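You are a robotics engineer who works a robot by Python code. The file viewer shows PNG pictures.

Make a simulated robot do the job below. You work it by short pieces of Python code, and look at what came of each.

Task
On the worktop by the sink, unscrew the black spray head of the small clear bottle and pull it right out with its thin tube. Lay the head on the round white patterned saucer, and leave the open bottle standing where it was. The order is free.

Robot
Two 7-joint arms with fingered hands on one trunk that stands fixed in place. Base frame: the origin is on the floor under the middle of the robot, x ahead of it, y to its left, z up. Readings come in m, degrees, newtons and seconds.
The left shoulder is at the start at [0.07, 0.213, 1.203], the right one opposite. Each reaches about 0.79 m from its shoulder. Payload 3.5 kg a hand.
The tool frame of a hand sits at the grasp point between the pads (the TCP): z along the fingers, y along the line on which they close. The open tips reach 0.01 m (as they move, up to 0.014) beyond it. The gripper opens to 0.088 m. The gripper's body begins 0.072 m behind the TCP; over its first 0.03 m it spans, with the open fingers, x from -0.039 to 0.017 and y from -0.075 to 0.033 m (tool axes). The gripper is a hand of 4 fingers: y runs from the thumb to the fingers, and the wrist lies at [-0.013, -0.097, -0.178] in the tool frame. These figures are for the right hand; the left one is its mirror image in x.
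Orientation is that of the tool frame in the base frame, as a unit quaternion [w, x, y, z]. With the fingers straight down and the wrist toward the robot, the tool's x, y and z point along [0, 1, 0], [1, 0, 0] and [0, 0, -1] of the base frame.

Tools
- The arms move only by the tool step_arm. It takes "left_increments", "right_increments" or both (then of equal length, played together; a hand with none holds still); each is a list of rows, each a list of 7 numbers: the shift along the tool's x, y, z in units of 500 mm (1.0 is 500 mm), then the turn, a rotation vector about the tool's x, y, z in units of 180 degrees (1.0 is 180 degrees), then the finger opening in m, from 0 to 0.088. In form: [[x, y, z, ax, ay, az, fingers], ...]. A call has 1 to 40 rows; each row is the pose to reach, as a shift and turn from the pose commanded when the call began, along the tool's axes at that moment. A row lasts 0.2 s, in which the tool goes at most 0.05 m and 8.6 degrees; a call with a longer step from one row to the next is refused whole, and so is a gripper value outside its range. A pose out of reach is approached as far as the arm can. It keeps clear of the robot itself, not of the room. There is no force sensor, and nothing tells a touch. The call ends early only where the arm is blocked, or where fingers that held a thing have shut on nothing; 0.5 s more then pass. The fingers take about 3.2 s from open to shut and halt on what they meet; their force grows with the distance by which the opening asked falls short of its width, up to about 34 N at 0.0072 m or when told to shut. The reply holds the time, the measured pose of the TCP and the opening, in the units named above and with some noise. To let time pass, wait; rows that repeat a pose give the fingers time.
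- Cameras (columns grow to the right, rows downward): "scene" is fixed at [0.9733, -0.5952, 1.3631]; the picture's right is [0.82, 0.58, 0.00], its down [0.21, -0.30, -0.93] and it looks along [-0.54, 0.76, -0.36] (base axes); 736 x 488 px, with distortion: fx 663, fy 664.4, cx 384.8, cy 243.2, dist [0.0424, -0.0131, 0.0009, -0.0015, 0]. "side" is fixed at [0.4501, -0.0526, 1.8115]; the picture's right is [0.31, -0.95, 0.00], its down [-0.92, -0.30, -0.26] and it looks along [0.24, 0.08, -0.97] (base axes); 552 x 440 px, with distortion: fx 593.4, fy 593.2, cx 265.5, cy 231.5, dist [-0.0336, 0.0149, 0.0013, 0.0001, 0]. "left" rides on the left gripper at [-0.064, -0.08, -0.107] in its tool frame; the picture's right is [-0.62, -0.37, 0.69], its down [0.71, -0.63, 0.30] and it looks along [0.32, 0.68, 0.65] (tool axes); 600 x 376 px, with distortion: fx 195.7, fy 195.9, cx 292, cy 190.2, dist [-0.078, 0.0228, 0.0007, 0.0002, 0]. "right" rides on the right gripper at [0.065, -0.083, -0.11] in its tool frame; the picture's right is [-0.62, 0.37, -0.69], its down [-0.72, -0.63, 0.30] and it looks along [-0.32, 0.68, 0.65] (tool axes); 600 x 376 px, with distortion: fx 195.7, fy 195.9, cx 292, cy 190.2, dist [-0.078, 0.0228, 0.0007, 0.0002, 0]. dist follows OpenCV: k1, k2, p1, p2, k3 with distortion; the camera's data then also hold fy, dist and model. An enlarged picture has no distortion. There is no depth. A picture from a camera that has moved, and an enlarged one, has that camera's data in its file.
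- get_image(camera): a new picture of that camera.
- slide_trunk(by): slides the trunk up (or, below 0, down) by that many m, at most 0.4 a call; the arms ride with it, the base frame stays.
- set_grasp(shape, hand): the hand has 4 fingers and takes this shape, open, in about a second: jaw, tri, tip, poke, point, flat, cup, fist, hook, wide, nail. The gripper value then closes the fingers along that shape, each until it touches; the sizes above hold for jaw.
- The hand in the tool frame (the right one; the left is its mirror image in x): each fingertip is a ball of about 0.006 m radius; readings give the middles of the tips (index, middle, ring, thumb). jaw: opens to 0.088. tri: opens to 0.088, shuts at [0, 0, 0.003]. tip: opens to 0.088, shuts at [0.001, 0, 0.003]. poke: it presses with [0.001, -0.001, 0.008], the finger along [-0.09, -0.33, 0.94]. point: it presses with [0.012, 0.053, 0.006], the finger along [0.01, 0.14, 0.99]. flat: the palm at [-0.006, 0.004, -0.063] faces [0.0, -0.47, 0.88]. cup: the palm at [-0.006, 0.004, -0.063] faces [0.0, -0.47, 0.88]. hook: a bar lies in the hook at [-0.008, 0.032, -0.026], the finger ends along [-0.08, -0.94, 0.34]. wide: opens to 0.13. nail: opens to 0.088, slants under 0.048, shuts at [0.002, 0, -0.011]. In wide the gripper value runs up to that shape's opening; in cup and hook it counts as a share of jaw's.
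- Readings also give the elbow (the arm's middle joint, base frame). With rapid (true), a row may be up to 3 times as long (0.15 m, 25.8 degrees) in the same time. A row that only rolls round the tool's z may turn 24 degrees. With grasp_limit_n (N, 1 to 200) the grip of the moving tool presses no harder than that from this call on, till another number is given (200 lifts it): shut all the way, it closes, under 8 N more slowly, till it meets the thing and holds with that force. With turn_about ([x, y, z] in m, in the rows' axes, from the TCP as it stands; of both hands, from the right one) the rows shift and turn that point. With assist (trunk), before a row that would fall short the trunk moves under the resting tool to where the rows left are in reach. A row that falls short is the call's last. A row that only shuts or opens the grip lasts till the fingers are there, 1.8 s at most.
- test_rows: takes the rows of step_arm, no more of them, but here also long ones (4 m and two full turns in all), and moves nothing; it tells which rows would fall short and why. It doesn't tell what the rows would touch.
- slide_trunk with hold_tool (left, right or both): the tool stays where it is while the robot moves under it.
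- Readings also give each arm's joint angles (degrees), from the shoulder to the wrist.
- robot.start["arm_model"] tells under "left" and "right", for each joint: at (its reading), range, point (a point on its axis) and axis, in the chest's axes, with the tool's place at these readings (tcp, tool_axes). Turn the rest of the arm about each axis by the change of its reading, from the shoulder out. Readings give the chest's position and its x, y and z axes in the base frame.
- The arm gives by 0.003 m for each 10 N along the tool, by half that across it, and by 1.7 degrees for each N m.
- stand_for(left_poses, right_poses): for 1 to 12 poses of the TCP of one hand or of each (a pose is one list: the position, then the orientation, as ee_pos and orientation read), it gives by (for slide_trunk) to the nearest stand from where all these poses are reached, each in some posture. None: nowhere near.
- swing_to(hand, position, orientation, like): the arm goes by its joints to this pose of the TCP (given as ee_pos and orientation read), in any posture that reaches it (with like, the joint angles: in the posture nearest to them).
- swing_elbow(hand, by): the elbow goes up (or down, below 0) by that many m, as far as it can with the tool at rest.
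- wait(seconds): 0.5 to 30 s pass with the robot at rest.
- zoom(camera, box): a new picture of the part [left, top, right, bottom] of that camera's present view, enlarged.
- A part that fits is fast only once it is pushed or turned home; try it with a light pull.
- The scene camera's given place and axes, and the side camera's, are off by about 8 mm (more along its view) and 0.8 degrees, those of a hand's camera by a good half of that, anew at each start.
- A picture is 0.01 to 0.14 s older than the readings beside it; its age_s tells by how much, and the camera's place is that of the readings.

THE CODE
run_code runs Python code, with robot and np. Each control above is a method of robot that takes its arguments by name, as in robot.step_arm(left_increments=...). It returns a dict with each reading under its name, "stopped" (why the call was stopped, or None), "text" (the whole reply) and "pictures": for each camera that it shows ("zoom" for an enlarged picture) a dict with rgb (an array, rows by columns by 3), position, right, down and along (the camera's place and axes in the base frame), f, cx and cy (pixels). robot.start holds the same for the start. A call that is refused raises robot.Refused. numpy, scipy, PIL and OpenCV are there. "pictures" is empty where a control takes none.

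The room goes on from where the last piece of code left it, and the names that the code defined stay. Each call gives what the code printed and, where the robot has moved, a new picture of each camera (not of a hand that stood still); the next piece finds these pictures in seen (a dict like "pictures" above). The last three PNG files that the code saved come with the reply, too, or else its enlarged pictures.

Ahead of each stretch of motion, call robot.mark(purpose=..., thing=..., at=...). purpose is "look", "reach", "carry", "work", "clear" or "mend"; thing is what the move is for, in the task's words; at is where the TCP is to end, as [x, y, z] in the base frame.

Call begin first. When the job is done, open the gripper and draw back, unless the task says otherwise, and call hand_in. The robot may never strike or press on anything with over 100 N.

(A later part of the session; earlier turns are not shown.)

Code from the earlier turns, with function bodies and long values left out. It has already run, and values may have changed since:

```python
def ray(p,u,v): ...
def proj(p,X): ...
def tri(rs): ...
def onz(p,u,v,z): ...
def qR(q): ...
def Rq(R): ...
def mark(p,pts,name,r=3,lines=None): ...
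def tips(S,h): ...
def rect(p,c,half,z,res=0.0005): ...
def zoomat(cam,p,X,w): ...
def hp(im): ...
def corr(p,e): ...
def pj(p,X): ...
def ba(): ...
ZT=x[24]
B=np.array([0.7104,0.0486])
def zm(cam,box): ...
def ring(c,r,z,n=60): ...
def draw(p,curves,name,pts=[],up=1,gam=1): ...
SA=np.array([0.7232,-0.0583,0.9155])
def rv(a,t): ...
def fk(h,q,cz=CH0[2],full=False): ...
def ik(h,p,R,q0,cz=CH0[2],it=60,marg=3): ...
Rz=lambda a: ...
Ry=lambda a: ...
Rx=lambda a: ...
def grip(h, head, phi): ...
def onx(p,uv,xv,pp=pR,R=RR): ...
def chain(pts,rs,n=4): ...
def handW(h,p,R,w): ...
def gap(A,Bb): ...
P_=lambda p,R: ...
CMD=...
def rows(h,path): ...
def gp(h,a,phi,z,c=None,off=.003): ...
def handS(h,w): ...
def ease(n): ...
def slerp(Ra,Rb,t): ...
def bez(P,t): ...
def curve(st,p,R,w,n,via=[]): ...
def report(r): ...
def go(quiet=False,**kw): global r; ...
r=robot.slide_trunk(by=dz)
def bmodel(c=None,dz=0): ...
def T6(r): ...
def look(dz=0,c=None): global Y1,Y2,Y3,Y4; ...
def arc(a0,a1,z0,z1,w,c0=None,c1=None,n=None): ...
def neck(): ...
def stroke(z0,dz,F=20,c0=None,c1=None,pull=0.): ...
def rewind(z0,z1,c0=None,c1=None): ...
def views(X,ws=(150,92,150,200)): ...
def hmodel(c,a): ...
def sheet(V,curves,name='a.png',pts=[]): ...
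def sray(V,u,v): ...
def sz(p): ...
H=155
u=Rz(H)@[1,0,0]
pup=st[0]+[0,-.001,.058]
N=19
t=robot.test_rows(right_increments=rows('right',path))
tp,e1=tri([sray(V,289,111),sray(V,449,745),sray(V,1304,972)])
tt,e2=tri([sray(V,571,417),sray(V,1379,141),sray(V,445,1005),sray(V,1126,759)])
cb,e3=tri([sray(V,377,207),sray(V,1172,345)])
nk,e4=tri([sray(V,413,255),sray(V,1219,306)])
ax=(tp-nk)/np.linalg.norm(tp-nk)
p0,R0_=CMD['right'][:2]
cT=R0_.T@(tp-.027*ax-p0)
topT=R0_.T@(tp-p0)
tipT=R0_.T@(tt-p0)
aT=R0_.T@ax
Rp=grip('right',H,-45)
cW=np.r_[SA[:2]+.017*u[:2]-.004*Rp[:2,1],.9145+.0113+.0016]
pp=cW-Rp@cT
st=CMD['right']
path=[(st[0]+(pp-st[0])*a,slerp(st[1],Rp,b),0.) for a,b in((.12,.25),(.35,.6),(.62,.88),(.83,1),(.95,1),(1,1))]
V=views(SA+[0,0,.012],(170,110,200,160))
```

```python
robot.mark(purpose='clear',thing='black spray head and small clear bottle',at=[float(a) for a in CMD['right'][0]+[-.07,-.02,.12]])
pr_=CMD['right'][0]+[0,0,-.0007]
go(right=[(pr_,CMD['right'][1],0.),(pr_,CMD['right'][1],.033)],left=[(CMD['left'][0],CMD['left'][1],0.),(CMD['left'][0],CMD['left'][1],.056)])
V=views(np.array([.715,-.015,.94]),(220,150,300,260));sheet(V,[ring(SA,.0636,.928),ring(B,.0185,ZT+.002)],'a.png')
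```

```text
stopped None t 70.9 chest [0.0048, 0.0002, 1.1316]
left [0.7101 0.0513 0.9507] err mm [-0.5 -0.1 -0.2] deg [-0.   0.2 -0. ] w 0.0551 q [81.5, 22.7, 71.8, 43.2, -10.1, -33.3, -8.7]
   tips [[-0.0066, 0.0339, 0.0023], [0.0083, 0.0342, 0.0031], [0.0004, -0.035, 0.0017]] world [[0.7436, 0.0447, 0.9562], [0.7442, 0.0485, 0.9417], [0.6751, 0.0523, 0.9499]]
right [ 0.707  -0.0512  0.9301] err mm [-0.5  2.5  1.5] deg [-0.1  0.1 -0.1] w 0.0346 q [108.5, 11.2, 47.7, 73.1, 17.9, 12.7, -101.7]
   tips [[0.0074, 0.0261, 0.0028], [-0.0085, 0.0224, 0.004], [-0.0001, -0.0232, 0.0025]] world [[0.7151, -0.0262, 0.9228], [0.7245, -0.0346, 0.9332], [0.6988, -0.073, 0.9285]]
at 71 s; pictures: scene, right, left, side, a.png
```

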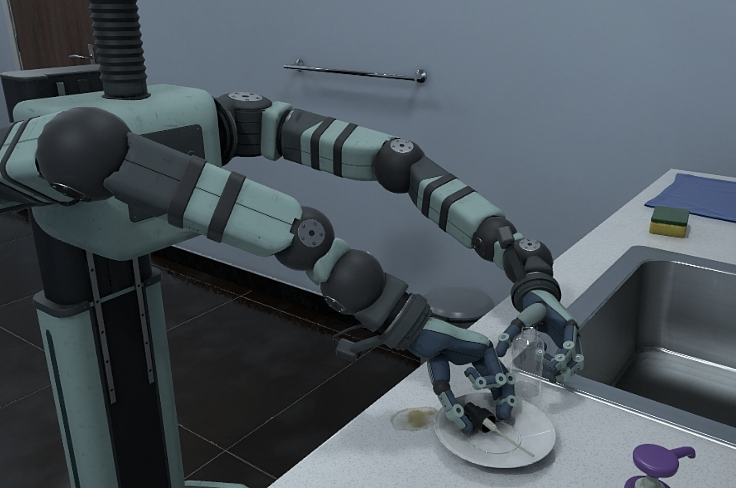

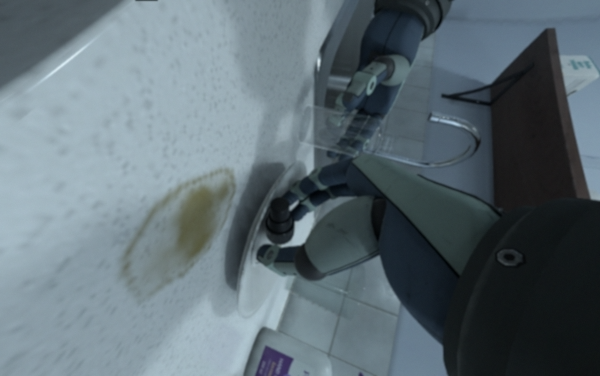

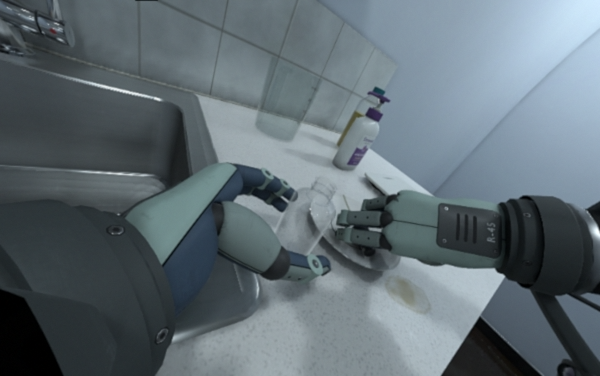

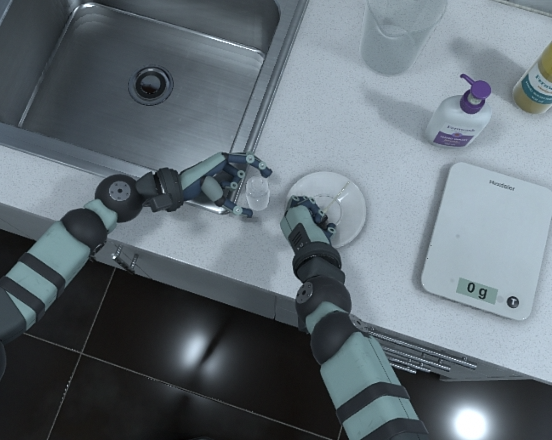

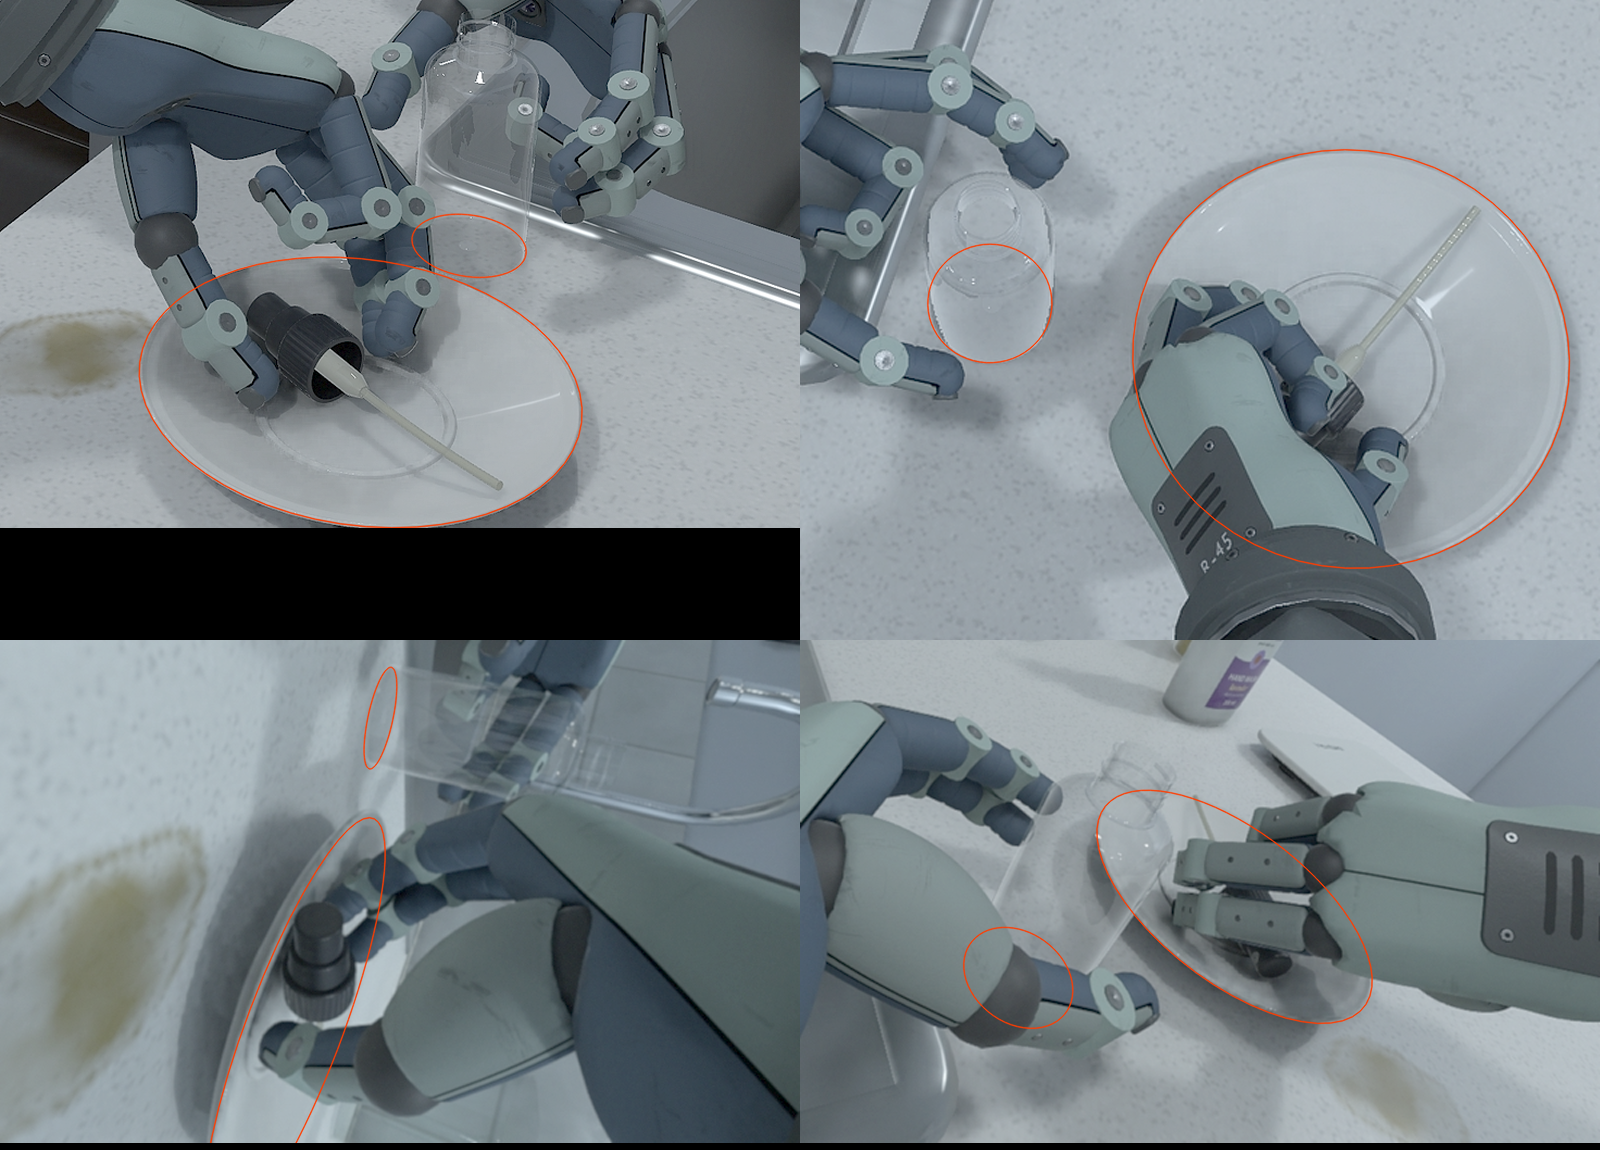

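```python
sr,sl=CMD['right'],CMD['left']
eR=np.array([.60,-.15,1.07]);eL=np.array([.63,.18,1.06])
pr=curve(sr,eR,grip('right',135,-25),.07,11,via=[sr[0]+[0,-.005,.05],sr[0]+[-.02,-.03,.11]])
pr=[(p,R,.033 if i<3 else w) for i,(p,R,w) in enumerate(pr)]
pl=curve(sl,eL,grip('left',-92,50),.075,11,via=[sl[0]-.05*sl[1][:,2],sl[0]-.10*sl[1][:,2]+[-.01,0,.03]])
bot=np.array([np.r_[B,z,.0185] for z in np.arange(.92,.985,.005)])
print([(gap(handW('right',*a),bot)[0],gap(handW('left',*b),bot)[0]) for a,b in zip(pr,pl)])
t=robot.test_rows(right_increments=rows('right',pr),left_increments=rows('left',pl));print(t['text'])
if 'every row' in t['text'] and min(min(gap(handW('right',*a),bot)[0],gap(handW('left',*b),bot)[0]) for a,b in zip(pr,pl))>.004:
    robot.mark(purpose='clear',thing='black spray head and small clear bottle',at=[float(a) for a in eR])
    go(right=pr,left=pl)
    V=views(np.array([.715,-.025,.94]),(240,150,200,160));sheet(V,[ring(SA,.0636,.928),ring(B,.0185,ZT+.002)],'a.png')
```

```text
[(0.0212, 0.0096), (0.0228, 0.0125), (0.0263, 0.0187), (0.0341, 0.0282), (0.051, 0.0405), (0.0732, 0.0557), (0.0974, 0.0726), (0.1217, 0.0901), (0.1448, 0.1066), (0.164, 0.1203), (0.1756, 0.1286)]
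every row is in reach
left fingertips at the last pose, as now bent (base frame): [[0.662, 0.173, 1.062], [0.663, 0.183, 1.051], [0.624, 0.23, 1.072], [0.594, 0.181, 1.057]]
right fingertips at the last pose, as now bent (base frame): [[0.615, -0.127, 1.064], [0.621, -0.14, 1.07], [0.594, -0.153, 1.122], [0.584, -0.166, 1.067]]
stopped None t 74.2 chest [0.0044, -0.0003, 1.1337]
left [0.6293 0.1797 1.0593] err mm [-0.7 -0.3 -0.7] deg [-0.   0.1 -0.1] w 0.0733 q [119.2, 49.5, 54.8, 82.9, 15.9, -25.3, -18.0]
   tips [[-0.0072, 0.0429, 0.0032], [0.0072, 0.0438, 0.004], [0.0005, -0.0437, 0.0014]] world [[0.6719, 0.1711, 1.0627], [0.6731, 0.1797, 1.0511], [0.5856, 0.1806, 1.0581]]
right [ 0.5985 -0.1492  1.0694] err mm [-1.5  0.8 -0.6] deg [ 0.  -0.  -0.3] w 0.0722 q [133.2, 30.9, 57.9, 95.6, 48.6, -2.2, -75.2]
   tips [[0.0076, 0.0407, 0.0037], [-0.0067, 0.0398, 0.0044], [0.001, -0.0412, 0.0036]] world [[0.6237, -0.1168, 1.0629], [0.6324, -0.1268, 1.0683], [0.5697, -0.1786, 1.0657]]
at 74 s; pictures: scene, right, left, side, a.png
```

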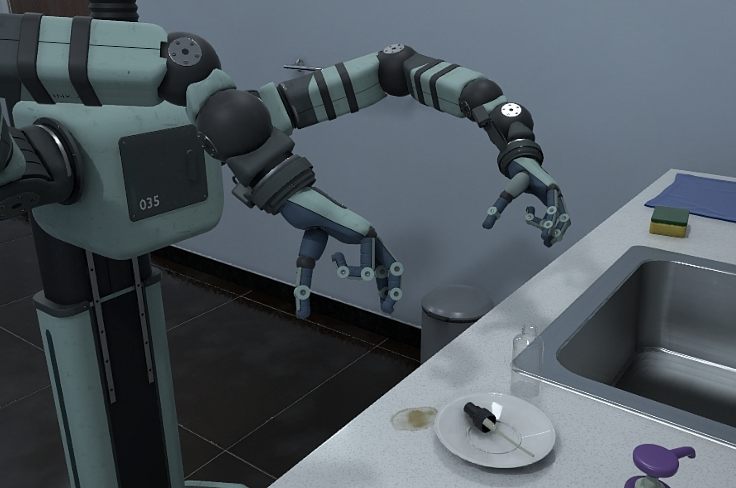

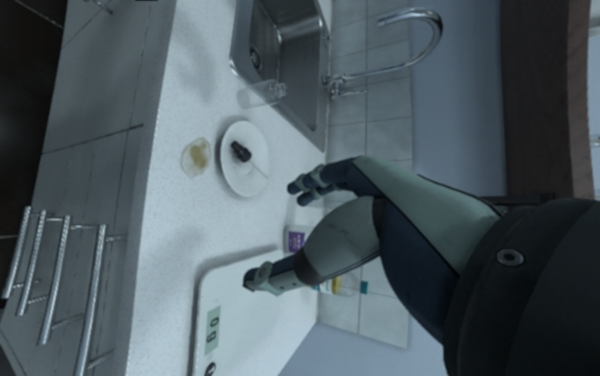

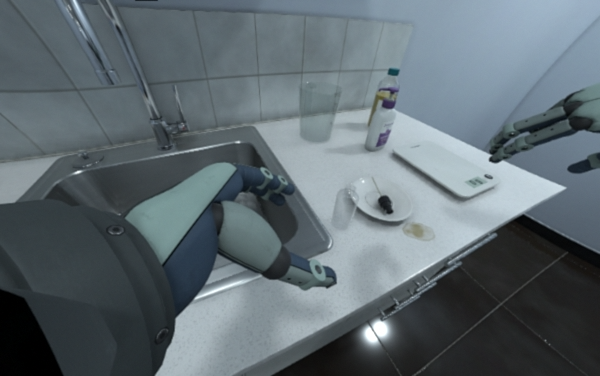

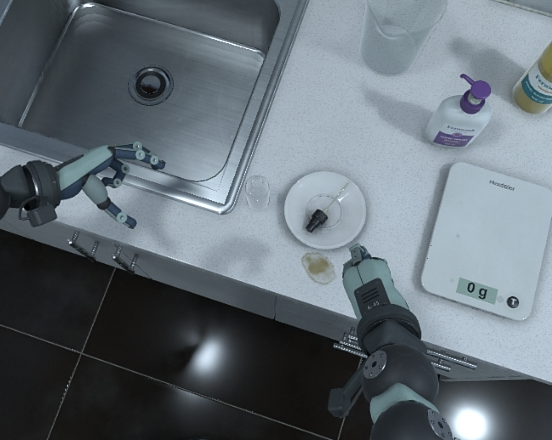

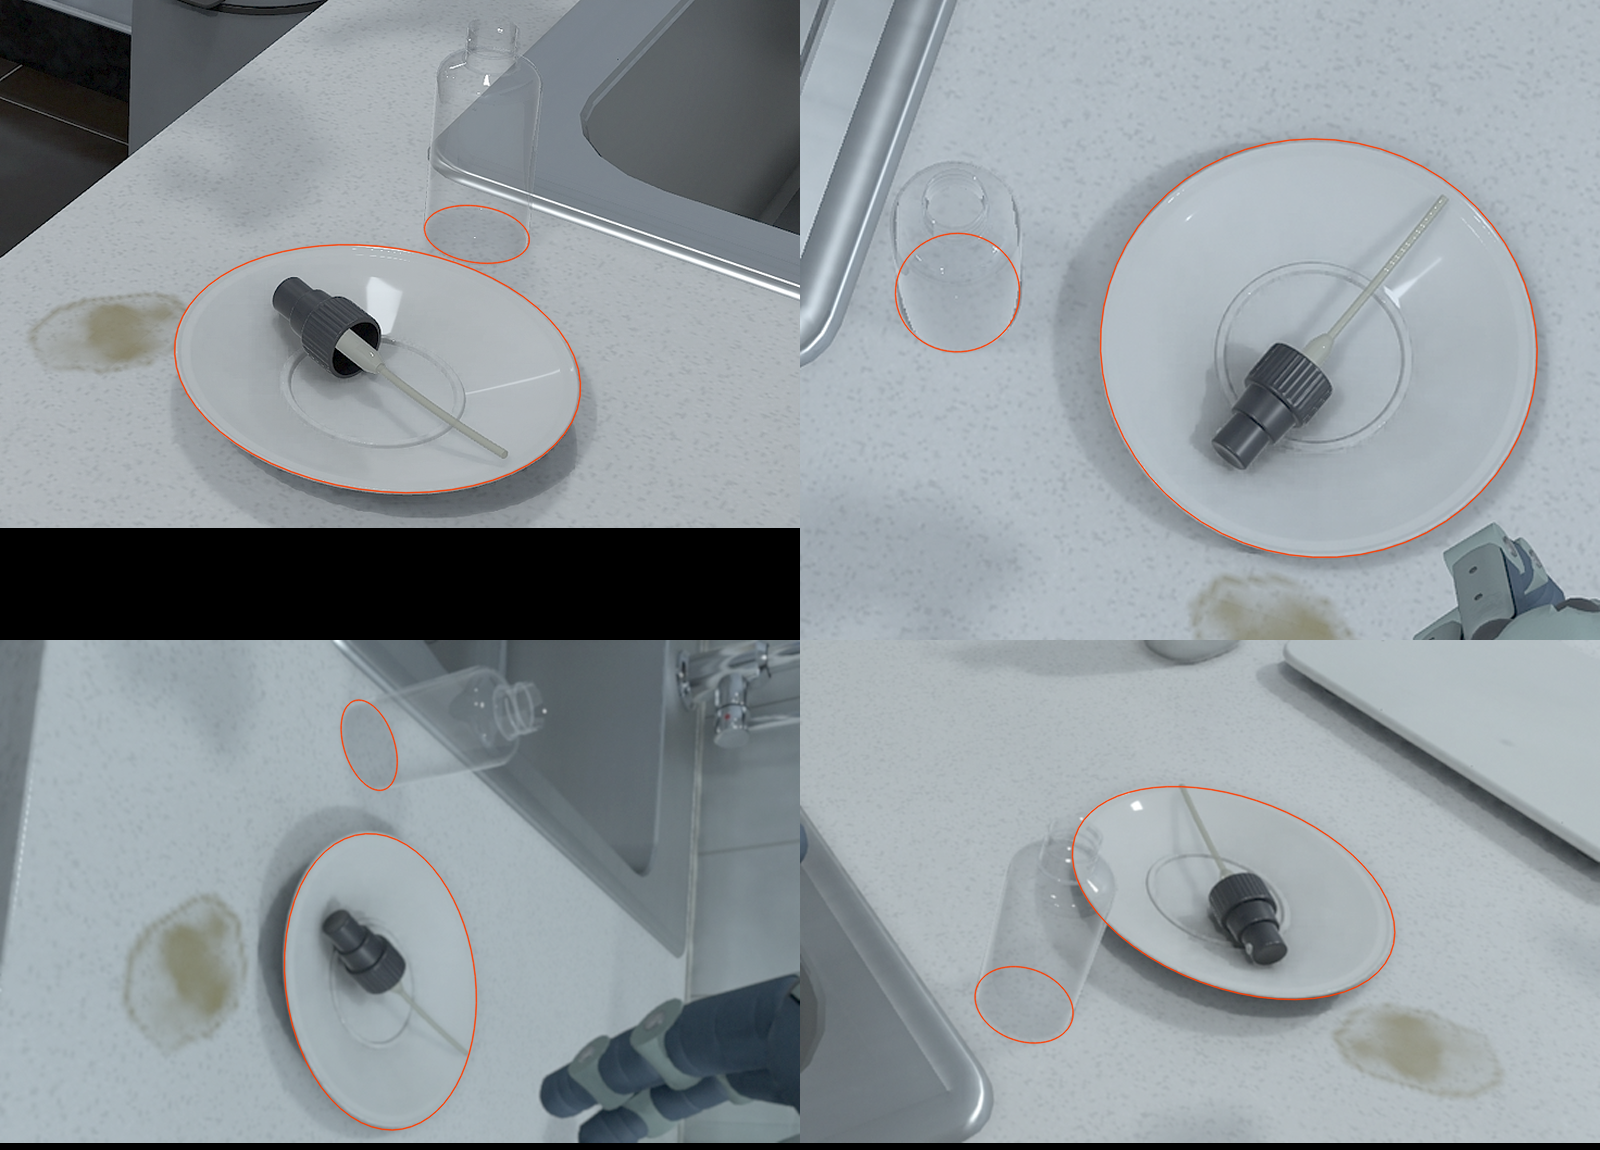

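Request:
hand_in()

```text
Handed in.
```

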